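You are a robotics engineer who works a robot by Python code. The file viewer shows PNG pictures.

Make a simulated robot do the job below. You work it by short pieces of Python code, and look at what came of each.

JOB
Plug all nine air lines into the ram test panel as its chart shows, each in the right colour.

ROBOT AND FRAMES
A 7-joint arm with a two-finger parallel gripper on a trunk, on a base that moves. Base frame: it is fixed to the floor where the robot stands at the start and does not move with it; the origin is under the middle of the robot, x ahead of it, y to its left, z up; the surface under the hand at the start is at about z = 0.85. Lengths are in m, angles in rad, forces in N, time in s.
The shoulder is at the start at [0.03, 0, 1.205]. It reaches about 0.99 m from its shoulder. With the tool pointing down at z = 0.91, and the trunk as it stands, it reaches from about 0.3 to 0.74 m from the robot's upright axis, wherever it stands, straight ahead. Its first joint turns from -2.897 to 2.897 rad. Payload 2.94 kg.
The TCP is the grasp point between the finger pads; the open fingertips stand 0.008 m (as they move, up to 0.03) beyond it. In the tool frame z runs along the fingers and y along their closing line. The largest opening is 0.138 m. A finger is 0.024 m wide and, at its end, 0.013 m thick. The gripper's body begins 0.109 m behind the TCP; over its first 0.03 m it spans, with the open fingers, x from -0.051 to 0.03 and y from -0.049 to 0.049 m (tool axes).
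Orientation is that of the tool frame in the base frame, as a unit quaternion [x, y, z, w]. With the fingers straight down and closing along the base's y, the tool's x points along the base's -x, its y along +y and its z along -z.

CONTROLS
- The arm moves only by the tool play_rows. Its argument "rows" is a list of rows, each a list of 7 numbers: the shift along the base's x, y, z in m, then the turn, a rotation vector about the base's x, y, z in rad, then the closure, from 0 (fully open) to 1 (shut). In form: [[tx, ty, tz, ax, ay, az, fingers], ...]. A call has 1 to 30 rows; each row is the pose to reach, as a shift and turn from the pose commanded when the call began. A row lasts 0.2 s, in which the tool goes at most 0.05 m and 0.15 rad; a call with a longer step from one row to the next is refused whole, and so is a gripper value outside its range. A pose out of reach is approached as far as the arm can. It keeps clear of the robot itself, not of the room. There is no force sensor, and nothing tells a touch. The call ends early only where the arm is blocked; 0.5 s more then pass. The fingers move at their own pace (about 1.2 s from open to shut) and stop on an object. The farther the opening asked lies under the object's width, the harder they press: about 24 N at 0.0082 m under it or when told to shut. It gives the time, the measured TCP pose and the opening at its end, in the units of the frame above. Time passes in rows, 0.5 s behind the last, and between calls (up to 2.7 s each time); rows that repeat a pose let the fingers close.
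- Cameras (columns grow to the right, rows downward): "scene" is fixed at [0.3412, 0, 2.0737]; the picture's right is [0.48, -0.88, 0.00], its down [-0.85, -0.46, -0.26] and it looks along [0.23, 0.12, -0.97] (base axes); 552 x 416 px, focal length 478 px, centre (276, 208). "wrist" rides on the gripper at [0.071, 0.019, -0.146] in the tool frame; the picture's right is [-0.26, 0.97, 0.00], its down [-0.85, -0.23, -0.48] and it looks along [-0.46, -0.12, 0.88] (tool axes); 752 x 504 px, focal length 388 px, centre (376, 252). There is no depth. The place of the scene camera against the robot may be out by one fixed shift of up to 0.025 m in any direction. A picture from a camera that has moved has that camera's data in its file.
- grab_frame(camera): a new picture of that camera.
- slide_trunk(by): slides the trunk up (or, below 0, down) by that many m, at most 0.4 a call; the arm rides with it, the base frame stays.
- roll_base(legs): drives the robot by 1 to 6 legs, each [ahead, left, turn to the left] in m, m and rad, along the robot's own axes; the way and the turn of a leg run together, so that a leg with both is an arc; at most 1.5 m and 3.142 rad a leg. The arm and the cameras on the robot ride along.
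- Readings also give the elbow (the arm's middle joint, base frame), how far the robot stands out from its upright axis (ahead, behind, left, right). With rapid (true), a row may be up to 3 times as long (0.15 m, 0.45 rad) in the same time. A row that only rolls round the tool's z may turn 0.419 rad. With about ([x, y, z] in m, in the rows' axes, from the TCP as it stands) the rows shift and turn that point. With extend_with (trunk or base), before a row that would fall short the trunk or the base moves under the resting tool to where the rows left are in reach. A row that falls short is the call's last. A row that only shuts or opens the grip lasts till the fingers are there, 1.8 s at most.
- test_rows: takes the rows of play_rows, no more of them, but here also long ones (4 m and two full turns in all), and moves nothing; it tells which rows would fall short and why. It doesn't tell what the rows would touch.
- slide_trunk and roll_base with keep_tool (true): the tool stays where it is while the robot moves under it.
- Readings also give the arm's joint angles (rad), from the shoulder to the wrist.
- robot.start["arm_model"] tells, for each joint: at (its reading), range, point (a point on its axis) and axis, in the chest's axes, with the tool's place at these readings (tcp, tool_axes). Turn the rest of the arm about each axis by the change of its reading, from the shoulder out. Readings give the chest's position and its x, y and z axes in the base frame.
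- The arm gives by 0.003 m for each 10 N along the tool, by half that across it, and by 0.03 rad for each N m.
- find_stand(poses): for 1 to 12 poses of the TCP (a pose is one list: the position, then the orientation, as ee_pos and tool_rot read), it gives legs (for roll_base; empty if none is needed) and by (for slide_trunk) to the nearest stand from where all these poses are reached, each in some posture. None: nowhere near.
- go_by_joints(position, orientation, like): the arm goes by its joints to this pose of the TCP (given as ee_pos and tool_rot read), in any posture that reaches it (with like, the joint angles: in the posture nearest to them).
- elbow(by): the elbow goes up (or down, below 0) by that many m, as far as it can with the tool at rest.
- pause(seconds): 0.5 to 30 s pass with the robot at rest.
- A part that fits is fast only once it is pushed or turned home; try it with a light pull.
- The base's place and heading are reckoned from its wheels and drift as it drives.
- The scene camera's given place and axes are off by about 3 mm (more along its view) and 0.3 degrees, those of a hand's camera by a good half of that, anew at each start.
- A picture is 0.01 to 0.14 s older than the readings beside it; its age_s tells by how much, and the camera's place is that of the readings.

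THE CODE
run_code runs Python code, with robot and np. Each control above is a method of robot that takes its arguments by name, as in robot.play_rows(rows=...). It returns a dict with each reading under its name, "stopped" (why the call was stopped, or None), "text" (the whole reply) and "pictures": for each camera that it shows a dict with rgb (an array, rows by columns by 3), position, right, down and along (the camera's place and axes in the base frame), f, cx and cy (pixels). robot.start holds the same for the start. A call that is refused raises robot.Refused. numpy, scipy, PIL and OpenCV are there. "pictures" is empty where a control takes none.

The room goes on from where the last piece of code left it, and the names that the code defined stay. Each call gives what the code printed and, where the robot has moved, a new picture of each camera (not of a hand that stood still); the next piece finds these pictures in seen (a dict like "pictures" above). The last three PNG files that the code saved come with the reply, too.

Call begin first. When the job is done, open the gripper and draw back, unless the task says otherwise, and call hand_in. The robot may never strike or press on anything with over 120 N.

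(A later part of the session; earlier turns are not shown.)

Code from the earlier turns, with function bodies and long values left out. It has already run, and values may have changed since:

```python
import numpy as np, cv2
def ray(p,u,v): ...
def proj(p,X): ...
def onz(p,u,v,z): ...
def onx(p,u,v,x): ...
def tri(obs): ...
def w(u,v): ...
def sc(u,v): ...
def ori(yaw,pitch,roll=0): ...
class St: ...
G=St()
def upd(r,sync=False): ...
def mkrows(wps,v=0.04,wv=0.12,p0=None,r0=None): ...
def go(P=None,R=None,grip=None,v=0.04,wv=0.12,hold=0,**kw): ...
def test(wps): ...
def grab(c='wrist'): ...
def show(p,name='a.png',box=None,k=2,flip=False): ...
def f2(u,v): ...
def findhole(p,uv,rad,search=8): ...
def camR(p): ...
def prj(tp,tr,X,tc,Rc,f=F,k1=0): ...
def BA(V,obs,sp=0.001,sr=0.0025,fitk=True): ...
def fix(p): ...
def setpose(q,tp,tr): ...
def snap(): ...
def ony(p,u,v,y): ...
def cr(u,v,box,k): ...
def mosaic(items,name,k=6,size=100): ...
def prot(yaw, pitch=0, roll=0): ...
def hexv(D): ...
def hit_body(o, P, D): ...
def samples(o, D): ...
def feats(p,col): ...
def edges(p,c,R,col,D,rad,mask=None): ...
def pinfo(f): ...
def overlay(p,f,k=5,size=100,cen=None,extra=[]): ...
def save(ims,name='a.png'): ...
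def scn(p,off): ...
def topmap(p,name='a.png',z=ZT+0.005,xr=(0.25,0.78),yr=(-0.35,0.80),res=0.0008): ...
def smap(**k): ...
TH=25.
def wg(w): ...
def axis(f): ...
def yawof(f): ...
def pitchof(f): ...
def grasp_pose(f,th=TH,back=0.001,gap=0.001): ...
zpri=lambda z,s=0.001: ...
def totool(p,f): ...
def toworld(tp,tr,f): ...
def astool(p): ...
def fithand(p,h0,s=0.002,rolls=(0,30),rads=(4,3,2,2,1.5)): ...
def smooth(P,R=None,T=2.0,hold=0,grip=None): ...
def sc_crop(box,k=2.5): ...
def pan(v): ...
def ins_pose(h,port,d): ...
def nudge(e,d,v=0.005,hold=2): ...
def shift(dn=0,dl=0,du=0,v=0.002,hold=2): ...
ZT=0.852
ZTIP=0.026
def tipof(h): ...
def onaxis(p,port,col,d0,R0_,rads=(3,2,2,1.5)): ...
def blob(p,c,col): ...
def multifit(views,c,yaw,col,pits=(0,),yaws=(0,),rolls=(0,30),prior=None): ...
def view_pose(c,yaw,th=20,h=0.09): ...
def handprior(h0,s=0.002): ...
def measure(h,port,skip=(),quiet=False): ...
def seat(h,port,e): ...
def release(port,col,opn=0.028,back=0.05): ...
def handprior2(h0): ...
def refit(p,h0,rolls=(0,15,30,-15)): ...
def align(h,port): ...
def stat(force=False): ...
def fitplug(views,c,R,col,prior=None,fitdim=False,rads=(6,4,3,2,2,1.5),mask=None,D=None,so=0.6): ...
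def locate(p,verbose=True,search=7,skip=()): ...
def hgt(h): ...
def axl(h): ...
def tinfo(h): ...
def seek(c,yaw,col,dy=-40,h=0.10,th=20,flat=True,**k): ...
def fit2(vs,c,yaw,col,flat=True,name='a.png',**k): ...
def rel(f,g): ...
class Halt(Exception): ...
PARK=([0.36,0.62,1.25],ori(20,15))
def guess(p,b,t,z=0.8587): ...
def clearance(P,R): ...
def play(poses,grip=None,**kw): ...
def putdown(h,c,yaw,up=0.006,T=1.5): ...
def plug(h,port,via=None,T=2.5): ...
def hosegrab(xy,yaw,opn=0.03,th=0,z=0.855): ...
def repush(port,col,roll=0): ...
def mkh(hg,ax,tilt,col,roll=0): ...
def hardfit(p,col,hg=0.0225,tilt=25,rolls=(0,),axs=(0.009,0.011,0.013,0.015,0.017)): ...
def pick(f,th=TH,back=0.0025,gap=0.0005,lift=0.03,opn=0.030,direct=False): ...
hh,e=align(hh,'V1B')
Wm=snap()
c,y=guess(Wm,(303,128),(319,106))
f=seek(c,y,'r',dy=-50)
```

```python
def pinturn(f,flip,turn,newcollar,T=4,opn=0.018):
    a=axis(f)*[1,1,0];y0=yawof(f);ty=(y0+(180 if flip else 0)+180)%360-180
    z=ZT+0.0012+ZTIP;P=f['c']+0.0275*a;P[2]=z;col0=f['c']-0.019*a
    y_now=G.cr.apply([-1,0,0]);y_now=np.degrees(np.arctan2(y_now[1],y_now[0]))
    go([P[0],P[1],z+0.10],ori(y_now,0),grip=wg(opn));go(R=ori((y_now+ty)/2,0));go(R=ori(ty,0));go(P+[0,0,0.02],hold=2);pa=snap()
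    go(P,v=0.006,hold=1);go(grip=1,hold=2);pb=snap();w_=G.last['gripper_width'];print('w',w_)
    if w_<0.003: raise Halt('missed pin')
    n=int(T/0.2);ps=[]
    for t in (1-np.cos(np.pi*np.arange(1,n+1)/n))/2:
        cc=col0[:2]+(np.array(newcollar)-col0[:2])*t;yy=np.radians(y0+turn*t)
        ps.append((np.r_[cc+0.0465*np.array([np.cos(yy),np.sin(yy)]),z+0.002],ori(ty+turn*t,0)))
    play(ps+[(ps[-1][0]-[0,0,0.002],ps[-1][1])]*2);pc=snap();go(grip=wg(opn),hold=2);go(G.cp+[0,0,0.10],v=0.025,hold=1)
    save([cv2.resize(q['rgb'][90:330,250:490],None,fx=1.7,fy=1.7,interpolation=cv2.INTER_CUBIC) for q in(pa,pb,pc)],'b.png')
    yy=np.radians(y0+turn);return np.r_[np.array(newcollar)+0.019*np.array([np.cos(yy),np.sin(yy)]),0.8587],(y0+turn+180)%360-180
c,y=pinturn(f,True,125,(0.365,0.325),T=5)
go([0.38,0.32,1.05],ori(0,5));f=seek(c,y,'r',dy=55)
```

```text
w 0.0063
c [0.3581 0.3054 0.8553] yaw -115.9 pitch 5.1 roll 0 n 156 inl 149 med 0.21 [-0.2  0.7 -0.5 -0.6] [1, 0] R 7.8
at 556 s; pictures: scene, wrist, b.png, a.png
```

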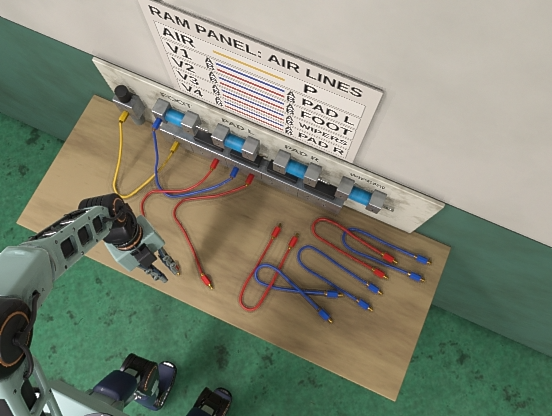

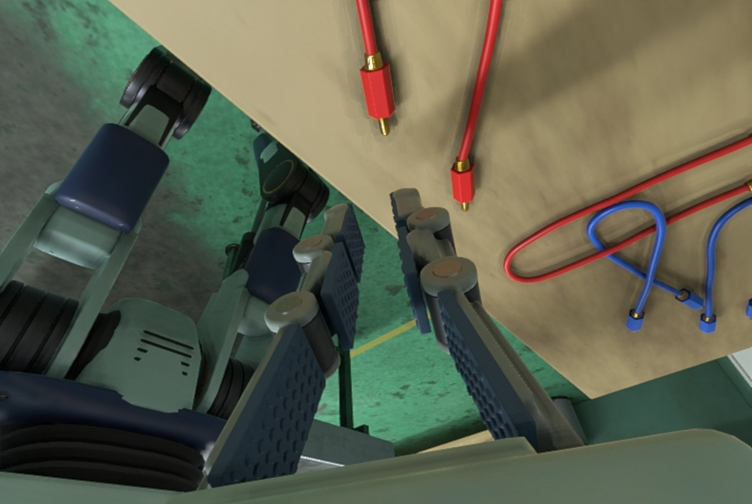

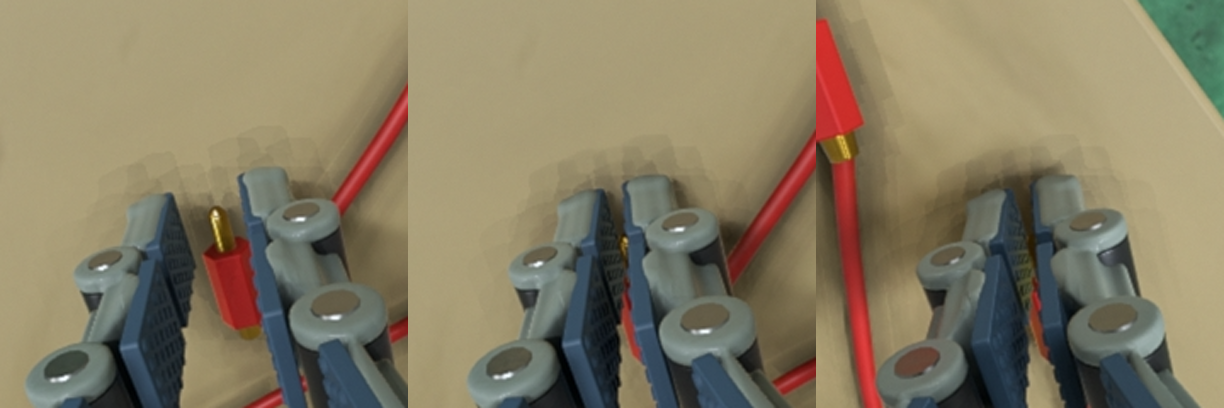

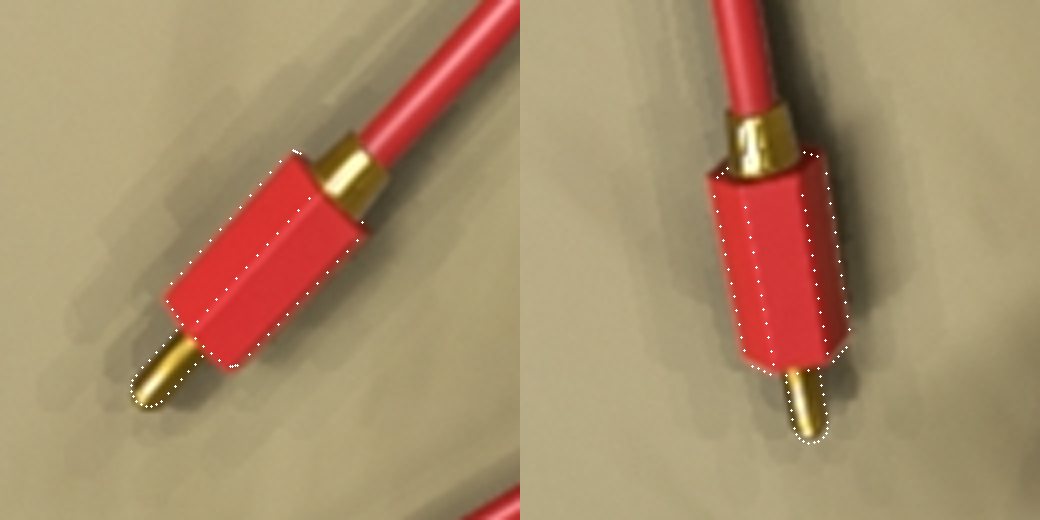

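```python
def flatten(f,vs):
    ro=abs((f['R'].as_euler('ZYX',degrees=True)[2]+30)%60-30);z=0.8587+0.001*min(ro,20)/20
    pr=lambda c,R_:np.array([(c[2]-z)/0.0001,R_.apply([1,0,0])[2]/0.005])
    f=fitplug(vs,f['c'],f['R'],f['col'],prior=pr,rads=(3,2,1.5),so=1.0);print('flat',pinfo(f));return f
def fit2(vs,c,yaw,col,flat=True,name='a.png',**k):
    f=multifit(vs,np.array(c,float),yaw,col,**k)
    f=fitplug(vs,f['c'],f['R'],col,fitdim=True,so=0.3,rads=(3,2,1.5));print(pinfo(f),f['off'].round(1),[v['nh'] for v in vs],'R',round(f['D']['R']*1000,2))
    if flat and f['c'][2]<0.8612 and abs(pitchof(f))<6.5: f=flatten(f,vs)
    if name: save([overlay(v,f,k=3,size=130) for v in vs],name)
    return f
f=flatten(f,G.vs)
hh=pick(f,lift=0.04)
smooth([0.40,0.29,1.00],ori(-70,25),T=2.5)
hh=plug(hh,'LB',via=[0.50,0.25,1.06],T=3)
go([0.50,0.25,1.18],ori(4,15));go(*PARK);_=smap(name='b.png')
```

```text
flat c [0.3586 0.3076 0.8587] yaw -115.1 pitch 0.3 roll -1 n 145 inl 120 med 0.20
near c [0.3588 0.3058 0.8589] yaw -115.9 pitch 2.4 roll 1 n 70 inl 57 med 0.27
open c [-1.4 -1.  26.3] h 23.3 ax 12.3 tilt 24.7 side -0.2 inl 56/68 nh 0 dz 0.6
shut c [-1.8 -0.3 25.6] h 22.6 ax 12.3 tilt 24.6 side 0.7 inl 45/51 w 0.0158
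lift c [-1.7 -0.  25.7] h 22.7 ax 12.1 tilt 24.2 side 0.4 inl 42/43 w 0.0158
LB: tip [-17.8  -0.2  -0.1] yaw -0.2 pitch -0.1 nh 9 lag [-0.4 -1.3  0.2]
refit c [-1.3 -0.1 26.5] h 23.7 ax 11.9 tilt 23.7 side -0.2 inl 44/49 w 0.0158
LB: tip [-4.4  0.4 -0.5] yaw -0.8 pitch 0.5 nh 9 lag [0.1 0.2 0.7]
LB: tip [ 4.9 -0.2 -0.4] yaw -0.8 pitch 0.1 nh 8 lag [0.7 0.6 1.1]
LB: tip [11.  -0.3 -0.5] yaw -0.7 pitch -0.4 nh 6 lag [4.2 0.6 0.1]
LB: tip [14.8 -0.3 -0.6] yaw -0.7 pitch -0.3 nh 7 lag [5.5 0.1 0.3]
LB: tip [14.8 -0.3 -0.7] yaw -0.7 pitch -0.6 nh 6 lag [7.4 0.1 0.2]
LB: tip [14.9 -0.4 -0.6] yaw -0.7 pitch 0.4 nh 6 lag [-2.4  0.2  0.7]
LB body centre from face -13.1 (flush = -13) inl 57 nh 6
at 586 s; pictures: scene, wrist, a.png, b.png
```

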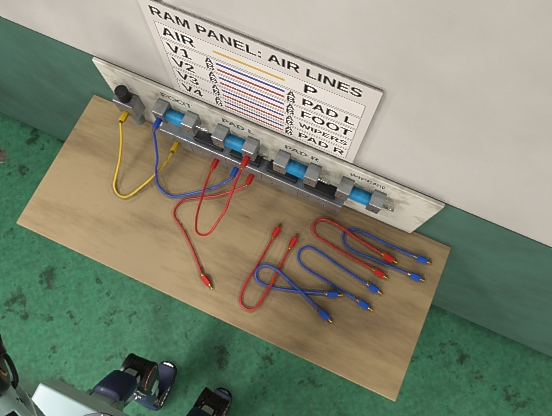

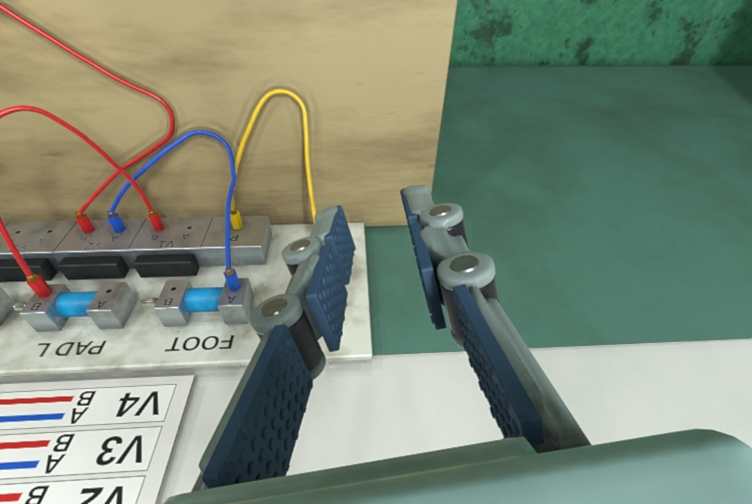

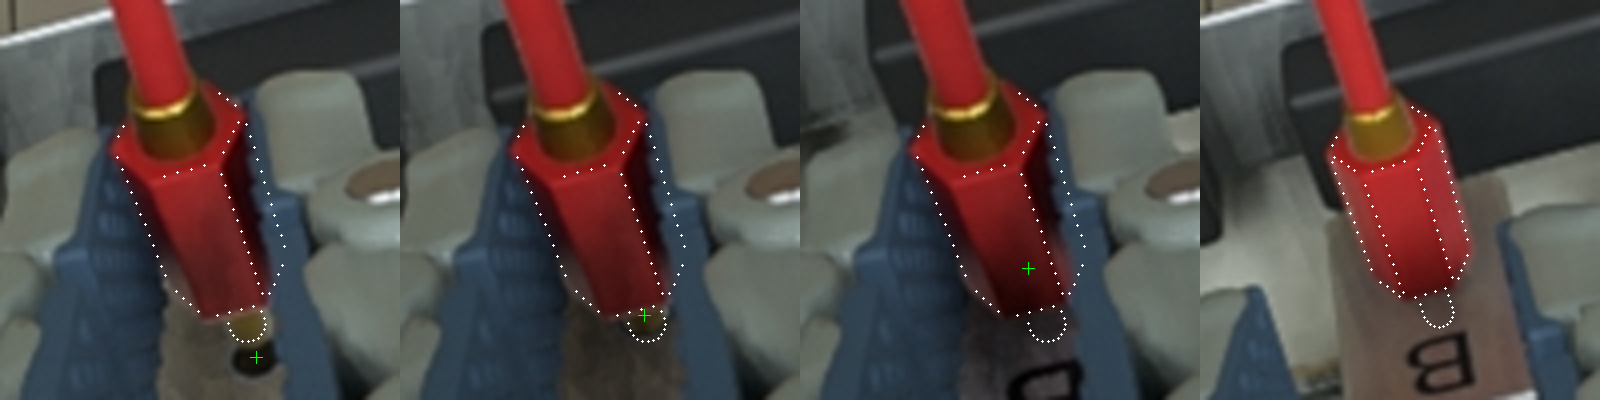

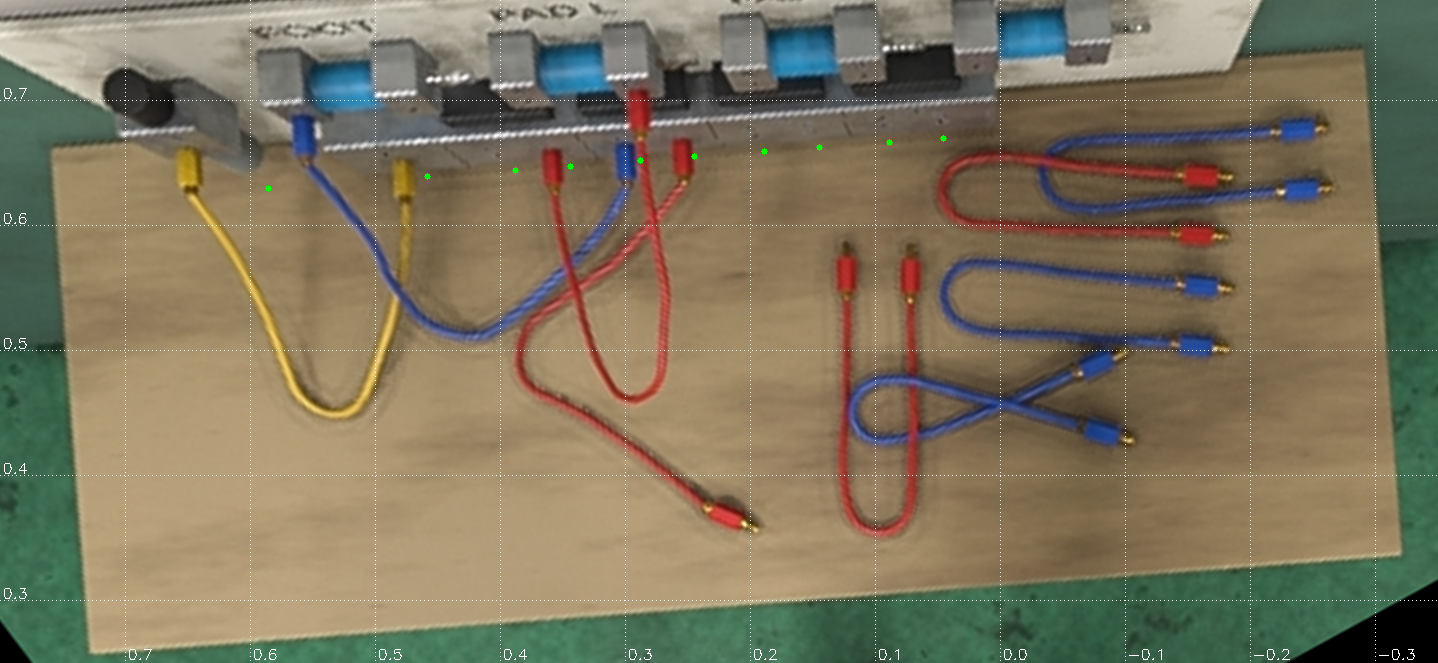

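```python
go([0.45,0.20,1.22],ori(0,15));go([0.45,-0.03,1.10],ori(-45,15),grip=wg(0.03))
f=seek([0.434,-0.083,0.8587],-106,'b',dy=55);stat(True)
hh=pick(f,lift=0.04)
bx=(210,190,430,350);ims=[]
smooth([0.44,-0.02,1.05],ori(-50,25),T=2.5)
smooth([0.44,0.07,1.20],ori(0,25),T=2.5,hold=2);ims.append(sc_crop(bx,2.4))
smooth([0.44,0.12,1.28],T=2.0,hold=2);ims.append(sc_crop(bx,2.4))
smooth([0.44,0.15,1.35],T=2.0,hold=4);ims.append(sc_crop(bx,2.4))
save(ims,'b.png');stat(True)
```

```text
c [ 0.4355 -0.0817  0.857 ] yaw -105.8 pitch 1.8 roll -3 n 152 inl 151 med 0.19 [-0.3  0.8 -0.6 -0.7] [0, 0] R 7.81
flat c [ 0.4357 -0.0808  0.8589] yaw -105.5 pitch 0.1 roll -1 n 157 inl 143 med 0.15
pos [ 0.4171 -0.0949  0.959 ] err mm [0.5 0.7 0.3] rot err 0.1 w 0.0294 q [0.206, 0.733, -0.377, 1.735, -0.155, 0.668, 1.559]
near c [ 0.4354 -0.0818  0.859 ] yaw -105.7 pitch -0.8 roll 6 n 68 inl 55 med 0.20
open c [-3.   0.  26.1] h 22.4 ax 13.7 tilt 24.9 side -0.1 inl 51/57 nh 0 dz 1.2
shut c [-3.  -0.1 26.1] h 22.4 ax 13.8 tilt 25.2 side -0.2 inl 40/40 w 0.0157
lift c [-3.   0.  26.2] h 22.4 ax 13.8 tilt 25.1 side -0.4 inl 39/40 w 0.0157
pos [0.4412 0.1484 1.3508] err mm [ 1.2 -1.6  0.8] rot err 0.1 w 0.0157 q [0.028, -0.08, -0.169, 1.656, 0.044, 1.131, -0.136]
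at 616 s; pictures: scene, wrist, a.png, b.png
```

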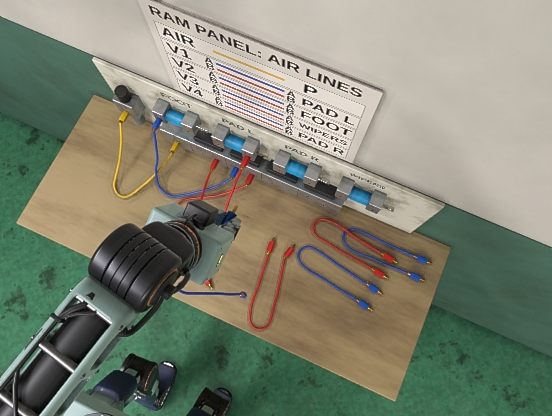

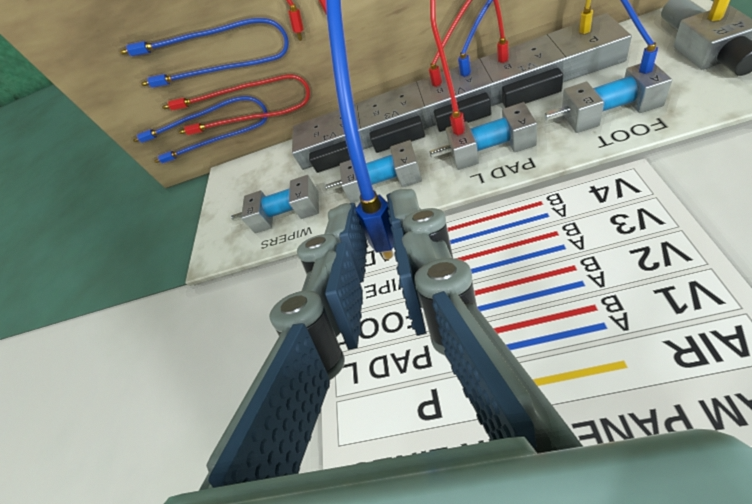

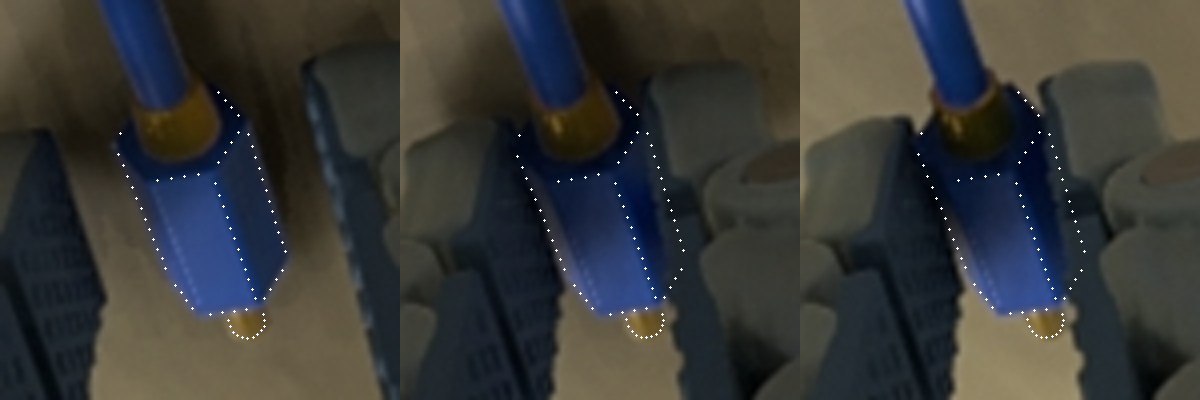

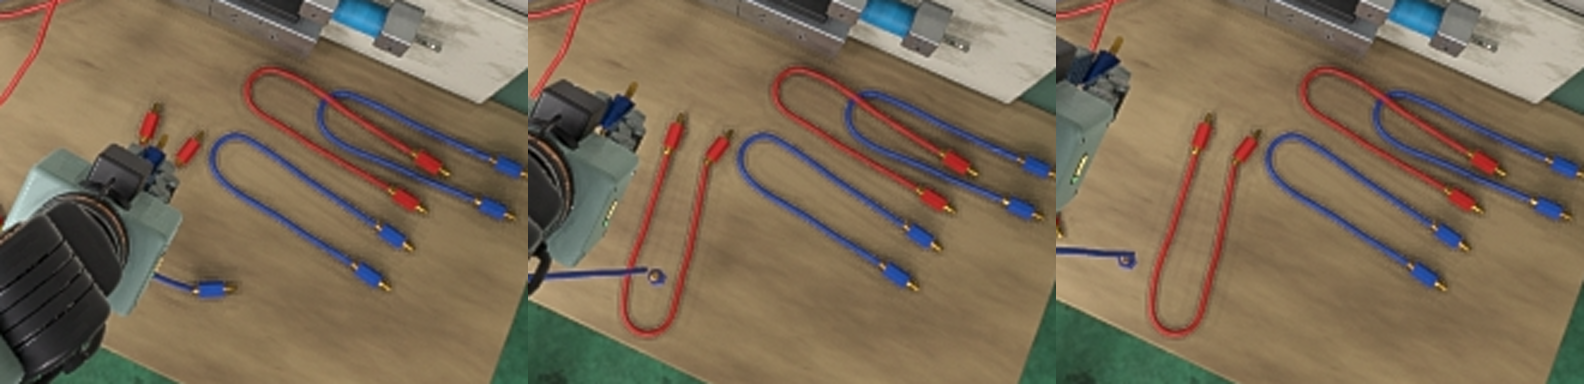

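```python
bx=(90,130,310,320);ims=[]
smooth([0.50,0.195,1.35],ori(4,25),T=3,hold=12);ims.append(sc_crop(bx,2.4))
smooth([0.50,0.20,1.285],T=1.5)
smooth([0.45,0.32,1.17],T=2.5);ims.append(sc_crop(bx,2.4))
P,R=ins_pose(hh,'V1A',-0.03)
smooth(P+[-0.05,-0.01,0.12],R,T=2.5,hold=1);smooth(P+[0,0,0.02],R,T=2,hold=1);ims.append(sc_crop(bx,2.4))
save(ims,'b.png')
hh,e=align(hh,'V1A')
if seat(hh,'V1A',e): release('V1A','b')
go([0.50,0.38,1.14],ori(4,15));go(*PARK);_=smap(name='c.png',yr=(0.0,0.7),res=0.0008)
```

```text
V1A: tip [-18.9  -0.    0.2] yaw -0.1 pitch -0.1 nh 2 lag [-0.3  1.4  0.2]
refit c [-2.9  0.1 26.4] h 22.8 ax 13.6 tilt 24.6 side -0.8 inl 38/46 w 0.0157
V1A: tip [-3.9 -0.7 -0.3] yaw -0.5 pitch 0.4 nh 1 lag [-1.2  0.5 -0.5]
V1A: tip [-3.1  0.1 -0.7] yaw -0.6 pitch 0.3 nh 1 lag [-1.8  2.2  0.5]
V1A: tip [-4.2 -0.4  0.8] yaw -0.5 pitch 0.4 nh 1 lag [-0.1  0.6 -0.2]
V1A: tip [ 4.1  0.3 -0.3] yaw -0.6 pitch 0.2 nh 1 lag [1.9 0.5 0.6]
V1A: tip [ 9.8  0.6 -1.2] yaw -0.5 pitch -0.6 nh 1 lag [6.  1.1 0.7]
V1A: tip [14.1  0.2 -1.5] yaw -0.6 pitch -0.8 nh 1 lag [ 6.6  0.3 -0. ]
V1A: tip [13.7  0.5 -1.5] yaw -0.5 pitch -0.8 nh 1 lag [ 8.5  0.3 -0.1]
V1A: tip [13.5  0.6  0.1] yaw -0.5 pitch 0.5 nh 1 lag [-2.3  0.4 -0.4]
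V1A body centre from face -13.7 (flush = -13) inl 55 nh 3
at 651 s; pictures: scene, wrist, b.png, a.png, c.png
```

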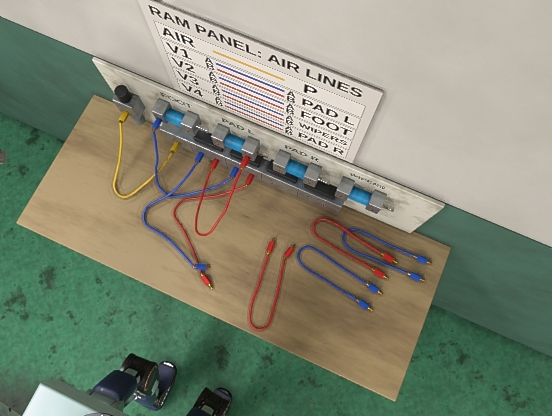

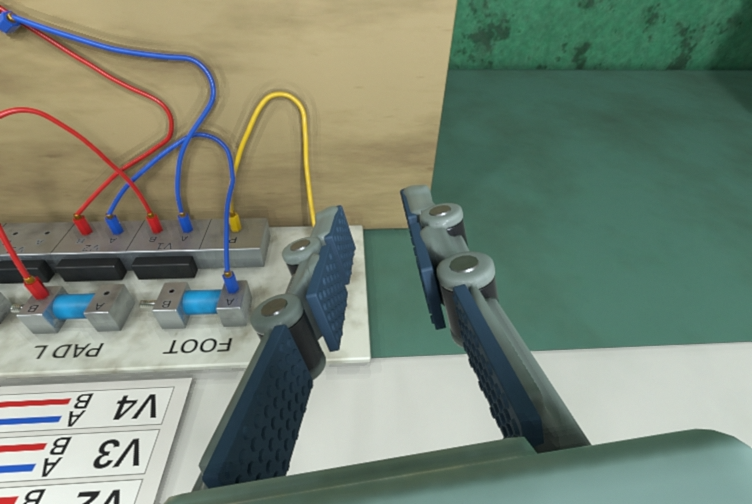

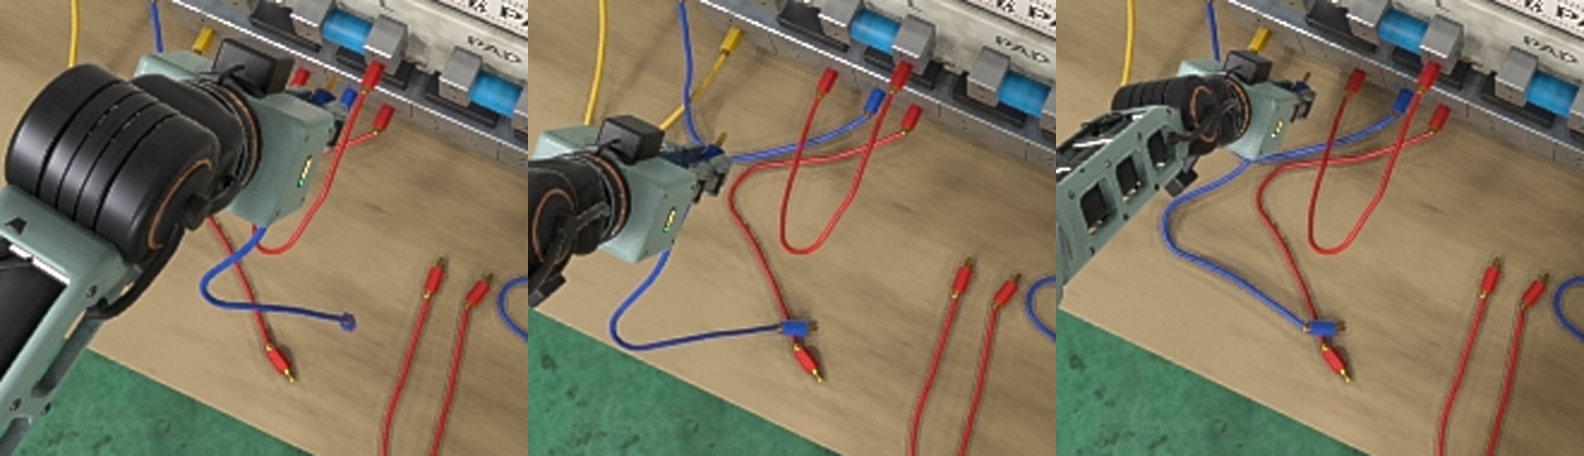

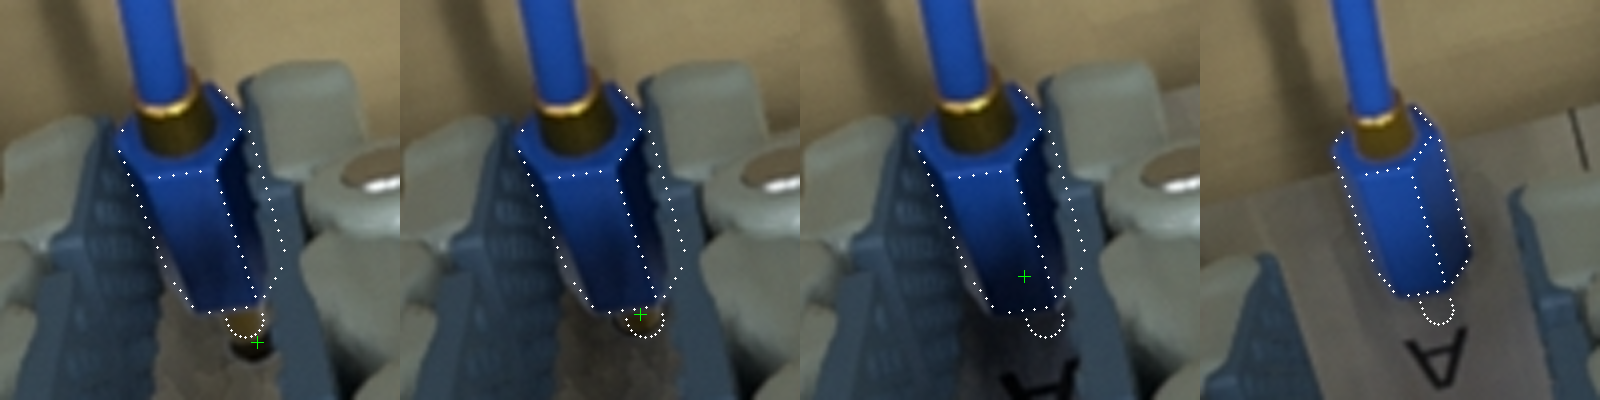

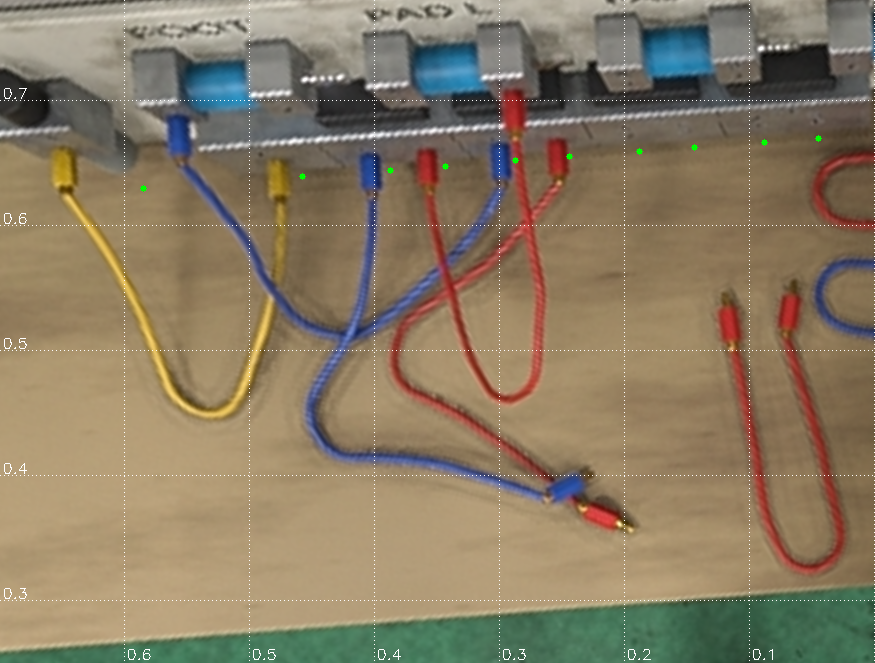

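```python
go([0.42,0.30,1.15],ori(0,15))
f=seek([0.389,0.245,0.863],-62,'b',dy=55,flat=False,pits=(0,15,-15),h=0.12);stat(True)
```

```text
c [0.3899 0.246  0.8672] yaw -59.2 pitch -29.5 roll -14 n 137 inl 131 med 0.16 [-0.1  0.2 -0.2 -0.2] [3, 1] R 7.67
pos [0.3824 0.2312 0.9844] err mm [ 1.2 -1.2  1.4] rot err 0.5 w 0.0276 q [-0.813, 0.497, -0.675, 2.192, -0.072, 0.478, 1.429]
at 658 s; pictures: scene, wrist, a.png
```

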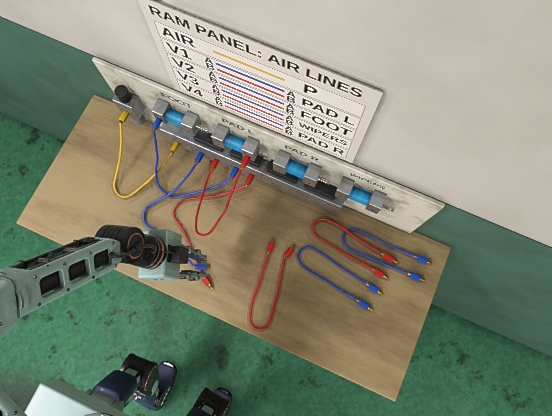

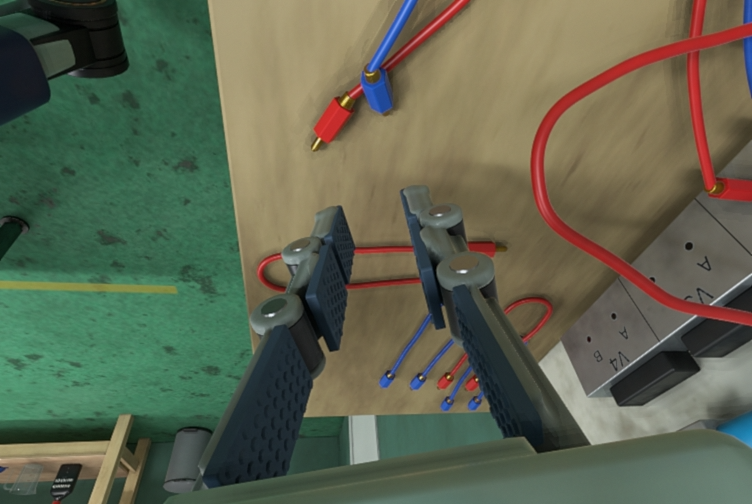

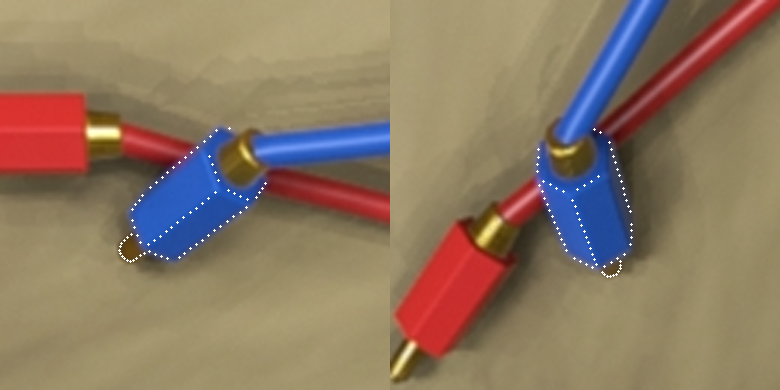

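```python
ZG=0.0235
def grasp_pose(f,th=TH,back=0.001,gap=0.001):
    a=axis(f);pit=pitchof(f)
    R=ori(yawof(f),th+pit);t=np.radians(th+pit)
    P=f['c']-back*a-R.apply([0,0,ZG]);low=min((P+R.apply([sx*0.012,0,ZTIP]))[2] for sx in(1,-1))
    if low<ZT+gap:
        n=np.cross(a,R.apply([0,1,0]));n*=np.sign(n[2]);P=P+n*(ZT+gap-low)/n[2]
    return P,R
hh=pick(f,opn=0.028,lift=0.04,back=0.002);stat(True)
```

```text
near c [0.3899 0.246  0.8672] yaw -59.1 pitch -29.0 roll -14 n 63 inl 59 med 0.18
open c [-7.4  2.4 25.6] h 19.8 ax 17.4 tilt 25.5 side -6.1 inl 35/44 nh 0 dz 1.9
open c [-6.   1.6 25.2] h 19.6 ax 16.0 tilt 26.3 side -9.9 inl 27/38 nh 0 dz 1.8
open c [-6.3  2.6 25. ] h 18.8 ax 16.0 tilt 27.3 side -13.7 inl 24/41 nh 0 dz 0.8
Traceback (most recent call last):
  File "code74", line 10, in <module>
    hh=pick(f,opn=0.028,lift=0.04,back=0.002);stat(True)
  File "code64", line 35, in pick
    if dz>0.004 or g['inl']<25: save([overlay(p1,g)]);raise Halt('finger rests on something, or bad fit')
                                                      ^^^^^^^^^^^^^^^^^^^^^^^^^^^^^^^^^^^^^^^^^^^^^^^^^^^
Halt: finger rests on something, or bad fit
at 663 s; pictures: scene, wrist, a.png
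```

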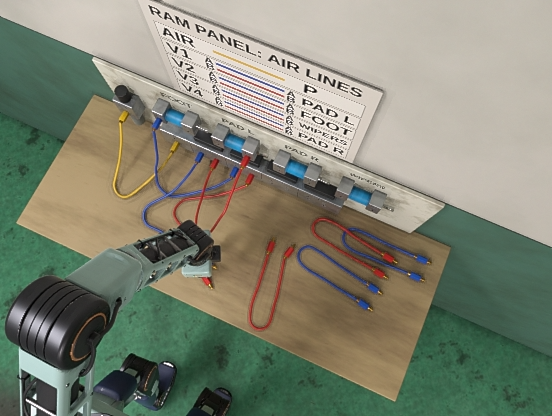

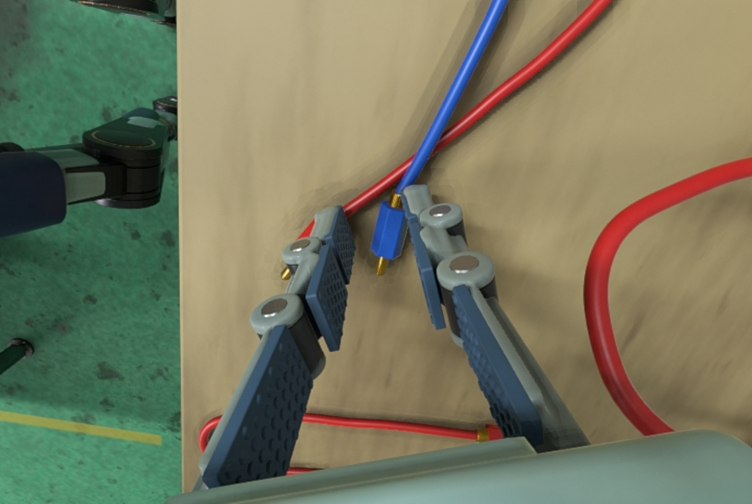

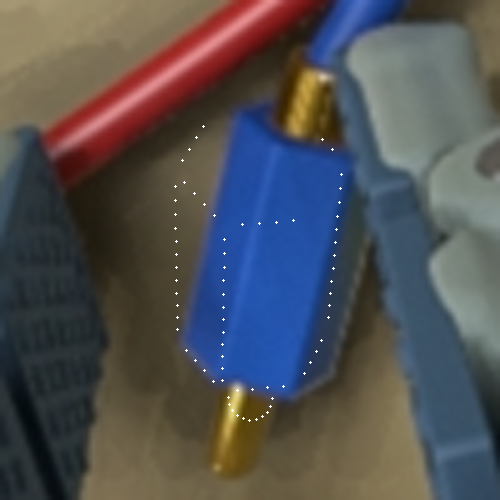

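```python
c,y=guess(snap(),(389,232),(380,273))
go(G.cp+[0,0,0.08],v=0.02)
f=seek(c,y,'b',dy=50,h=0.12);stat(True)
vs=G.vs;g=multifit(vs,np.array([0.365,0.218,0.8587]),-112,'r',rolls=(0,));print(pinfo(g));print('red in blue frame',rel(f,g))
```

```text
guess [0.4054 0.2351 0.8587] -85
c [0.4079 0.2362 0.8601] yaw -94.5 pitch 0.0 roll -5 n 169 inl 164 med 0.11 [-0.   0.1 -0.1 -0.1] [0, 1] R 7.87
flat c [0.4081 0.2359 0.859 ] yaw -94.3 pitch -0.2 roll -3 n 169 inl 161 med 0.24
pos [0.3939 0.2265 0.9788] err mm [ 0.6 -0.1  0.1] rot err 0.3 w 0.0276 q [-0.792, 0.616, -0.71, 2.04, 0.073, 0.665, 1.672]
c [0.3689 0.218  0.8601] yaw -115.2 pitch 0.3 roll -6 n 150 inl 143 med 0.22
red in blue frame [array([  1., -30.,   1.]), array([  9., -33.,   1.]), array([ 33., -42.,   1.]), array([ 46., -47.,   1.])]
at 668 s; pictures: scene, wrist, a.png
```

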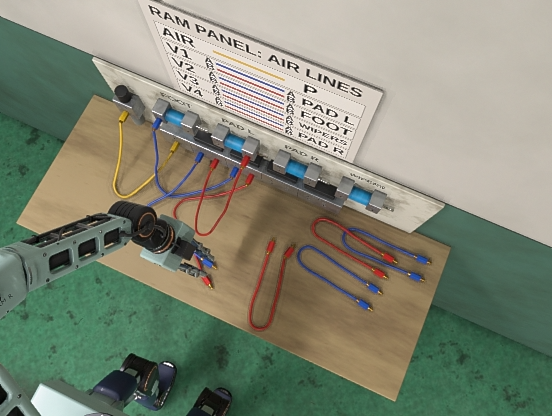

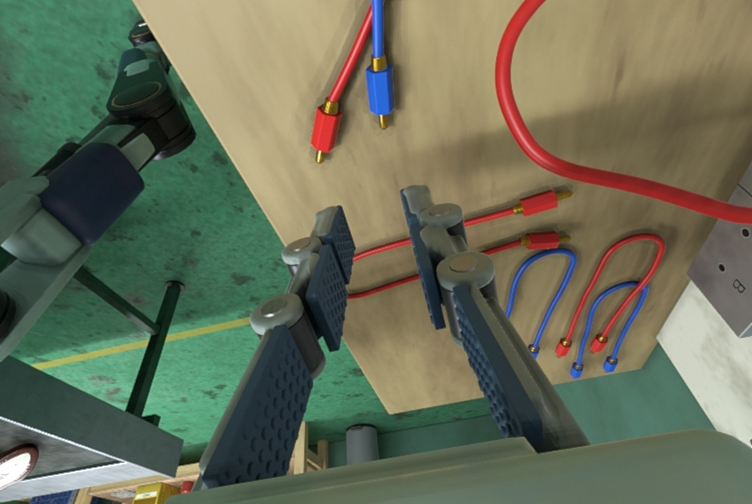

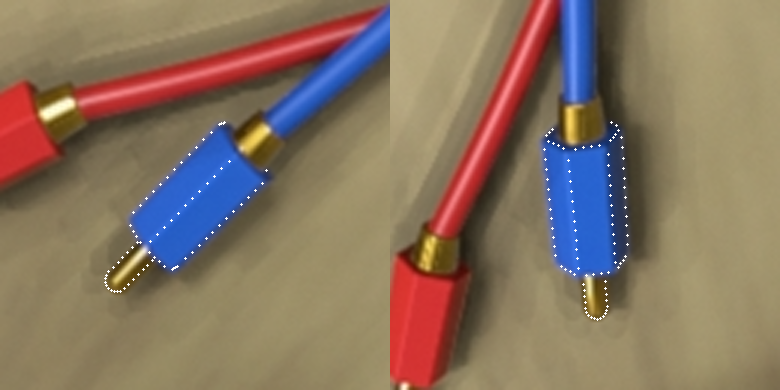

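```python
h_=pick(f,back=-0.010,opn=0.023,lift=0.005)
g=putdown(h_,(0.42,0.205),-88,T=1.5)
hh=pick(g,direct=True,opn=0.028,lift=0.04)
smooth([0.38,0.26,1.00],ori(-60,25),T=2.5)
hh=plug(hh,'LA',via=[0.47,0.33,1.08],T=3)
go([0.50,0.32,1.18],ori(4,15));go(*PARK);_=smap(name='b.png',yr=(0.0,0.7),res=0.0008)
```

```text
near c [0.4094 0.2365 0.8591] yaw -93.9 pitch -0.3 roll -2 n 64 inl 64 med 0.29
open c [ 9.7 -0.2 20.9] h 23.1 ax 0.2 tilt 25.2 side 0.2 inl 52/54 nh 0 dz 0.0
shut c [ 9.7  0.1 20.8] h 22.9 ax -0.0 tilt 24.9 side -0.7 inl 54/55 w 0.016
lift c [ 9.7  0.1 20.8] h 22.9 ax 0.0 tilt 25.1 side -0.7 inl 53/55 w 0.016
down c [0.4256 0.2066 0.8589] yaw -94.7 pitch 0.0 roll -1 n 78 inl 70 med 0.30
open c [-0.9 -0.2 25.8] h 22.9 ax 11.9 tilt 25.4 side -1.0 inl 59/64 nh 0 dz 0.8
shut c [-1.6  0.1 24.3] h 21.2 ax 11.9 tilt 25.5 side -0.4 inl 32/38 w 0.016
lift c [-1.6  0.2 24.2] h 21.0 ax 12.1 tilt 26.1 side -0.6 inl 36/40 w 0.016
LA: tip [-17.7  -0.2   0.8] yaw 0.0 pitch 0.0 nh 7 lag [-0.9 -0.1 -1.4]
refit c [-1.5  0.3 24.6] h 21.6 ax 11.8 tilt 25.4 side -0.5 inl 42/47 w 0.016
LA: tip [-4.5  0.4 -0.9] yaw 0.2 pitch 0.7 nh 4 lag [-0.3  0.8 -1.2]
LA: tip [-3.9 -0.2  0.3] yaw 0.2 pitch 0.8 nh 4 lag [-0.9  0.9 -0.7]
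LA: tip [5.6 0.2 0.6] yaw 0.3 pitch 0.8 nh 4 lag [-0.5  1.9 -0.9]
LA: tip [12.1  0.3  0.3] yaw 0.1 pitch 0.2 nh 3 lag [ 3.5  0.6 -1.2]
LA: tip [12.7  0.2  0.3] yaw 0.1 pitch -0.4 nh 3 lag [ 7.4 -0.2 -1.1]
LA: tip [12.6  0.2  0.5] yaw 0.1 pitch 0.8 nh 3 lag [-3.1  0.3  0.1]
LA body centre from face -14.0 (flush = -13) inl 52 nh 3
at 706 s; pictures: scene, wrist, a.png, b.png
```

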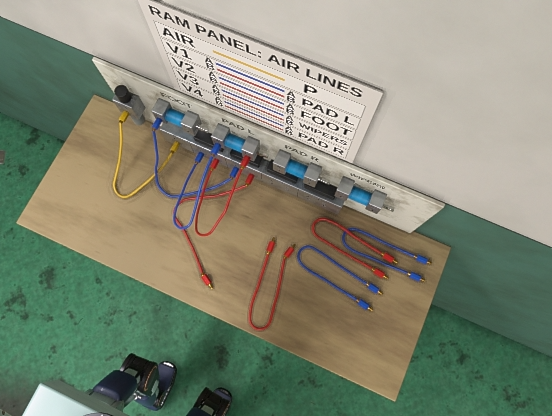

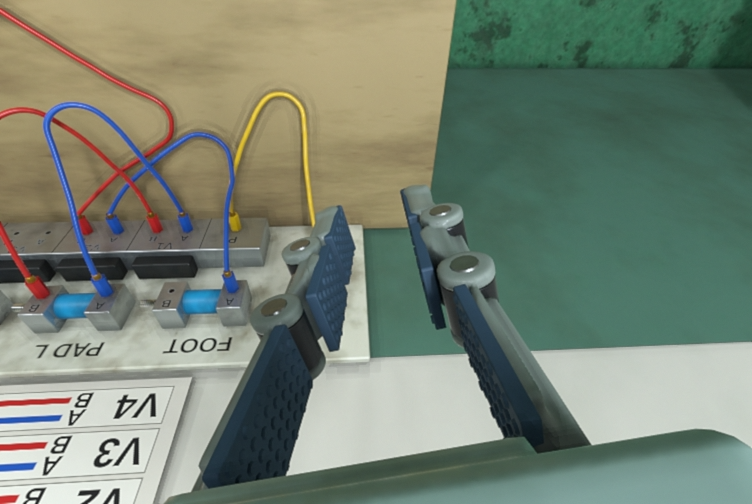

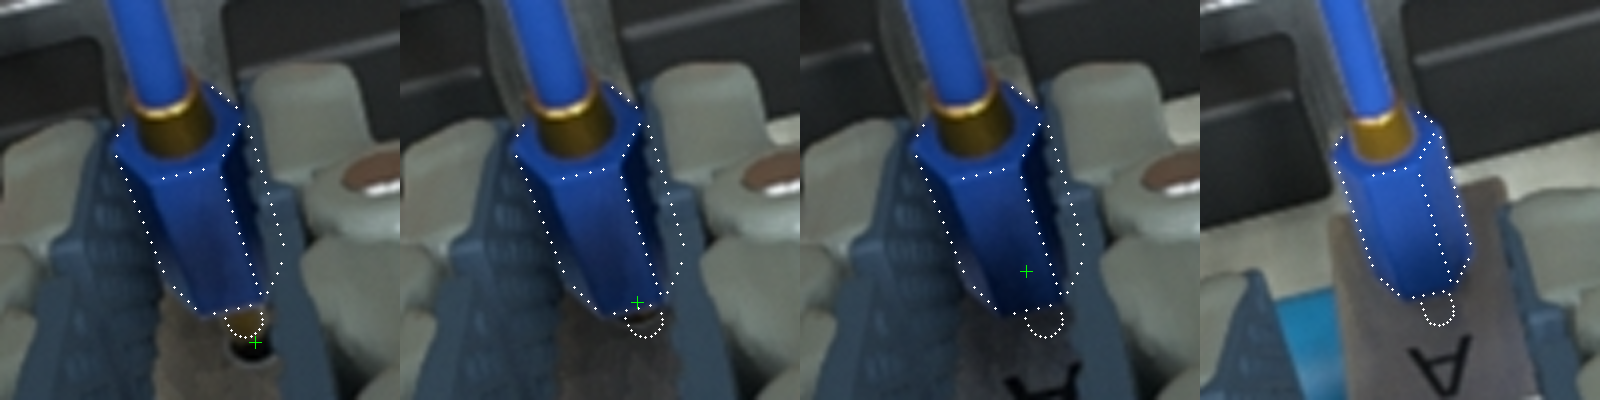

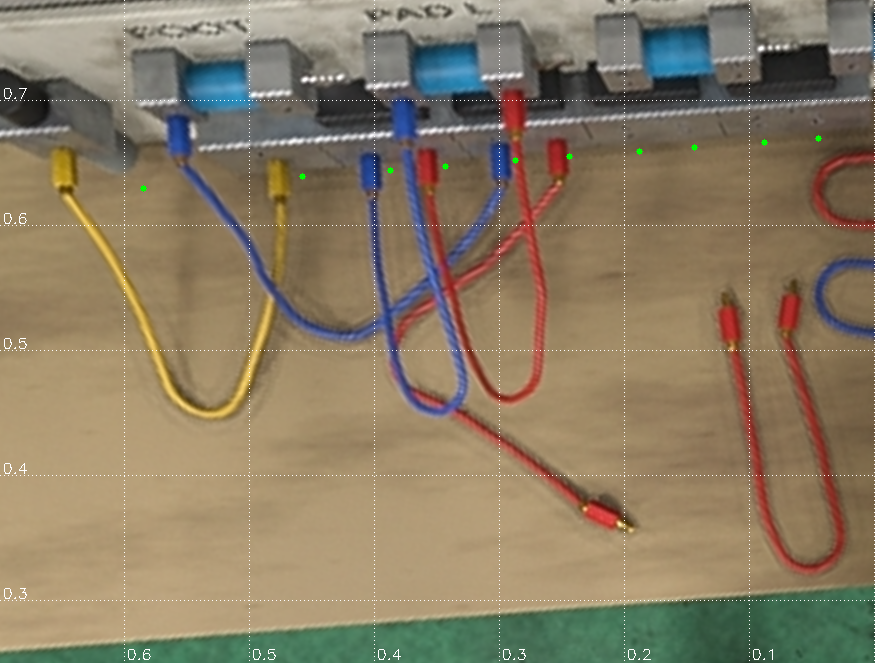

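```python
go([0.40,0.28,1.15],ori(0,15))
f=seek([0.367,0.218,0.8587],-114,'r',dy=55,h=0.12)
hh=pick(f,lift=0.04)
smooth([0.36,0.33,0.94],ori(-60,25),T=2.5);smooth([0.39,0.43,0.98],ori(0,25),T=2.5)
hh=plug(hh,'FB',via=[0.49,0.43,1.06],T=2.5)
go([0.50,0.40,1.18],ori(4,15));go(*PARK);_=smap(name='b.png')
```

```text
c [0.3698 0.2159 0.8557] yaw -115.8 pitch 1.1 roll -6 n 169 inl 156 med 0.15 [-0.1  0.3 -0.2 -0.2] [2, 0] R 7.92
flat c [0.3699 0.2174 0.859 ] yaw -115.7 pitch 0.0 roll -2 n 161 inl 159 med 0.21
near c [0.3691 0.2182 0.8591] yaw -115.7 pitch -0.5 roll 2 n 69 inl 66 med 0.17
open c [-2.   0.  25.7] h 22.5 ax 12.7 tilt 24.9 side -0.3 inl 65/65 nh 0 dz 0.4
shut c [-2.1 -0.2 25.6] h 22.2 ax 12.9 tilt 25.3 side 0.3 inl 46/51 w 0.0161
lift c [-2.1  0.1 25.6] h 22.2 ax 12.9 tilt 25.3 side -0.1 inl 39/41 w 0.0161
FB: tip [-18.3  -0.3  -0.1] yaw 0.2 pitch -0.1 nh 3 lag [-0.6  1.   0.6]
refit c [-1.8  0.1 26.2] h 23.0 ax 12.7 tilt 24.8 side -0.6 inl 50/54 w 0.0161
FB: tip [-3.4  1.   0.7] yaw -0.3 pitch 0.5 nh 0 lag [-0.7  0.5  0.8]
FB: tip [-4.8 -0.3 -0.6] yaw -0.4 pitch 0.6 nh 2 lag [ 0.2 -1.4 -0.4]
FB: tip [ 7.  -0.3  0.9] yaw -0.3 pitch 0.3 nh 0 lag [ 0.8  0.8 -0.4]
FB: tip [13.2  0.4  0.8] yaw -0.5 pitch -0.2 nh 1 lag [ 3.  -0.2  0.1]
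FB: tip [13.6  0.  -0.1] yaw -0.3 pitch -0.5 nh 0 lag [ 6.8 -0.2 -0.1]
FB: tip [14.2 -0.8 -0. ] yaw -0.3 pitch 0.2 nh 0 lag [-2.3 -0.1  0. ]
FB body centre from face -13.0 (flush = -13) inl 20 nh 1
at 747 s; pictures: scene, wrist, a.png, b.png
```

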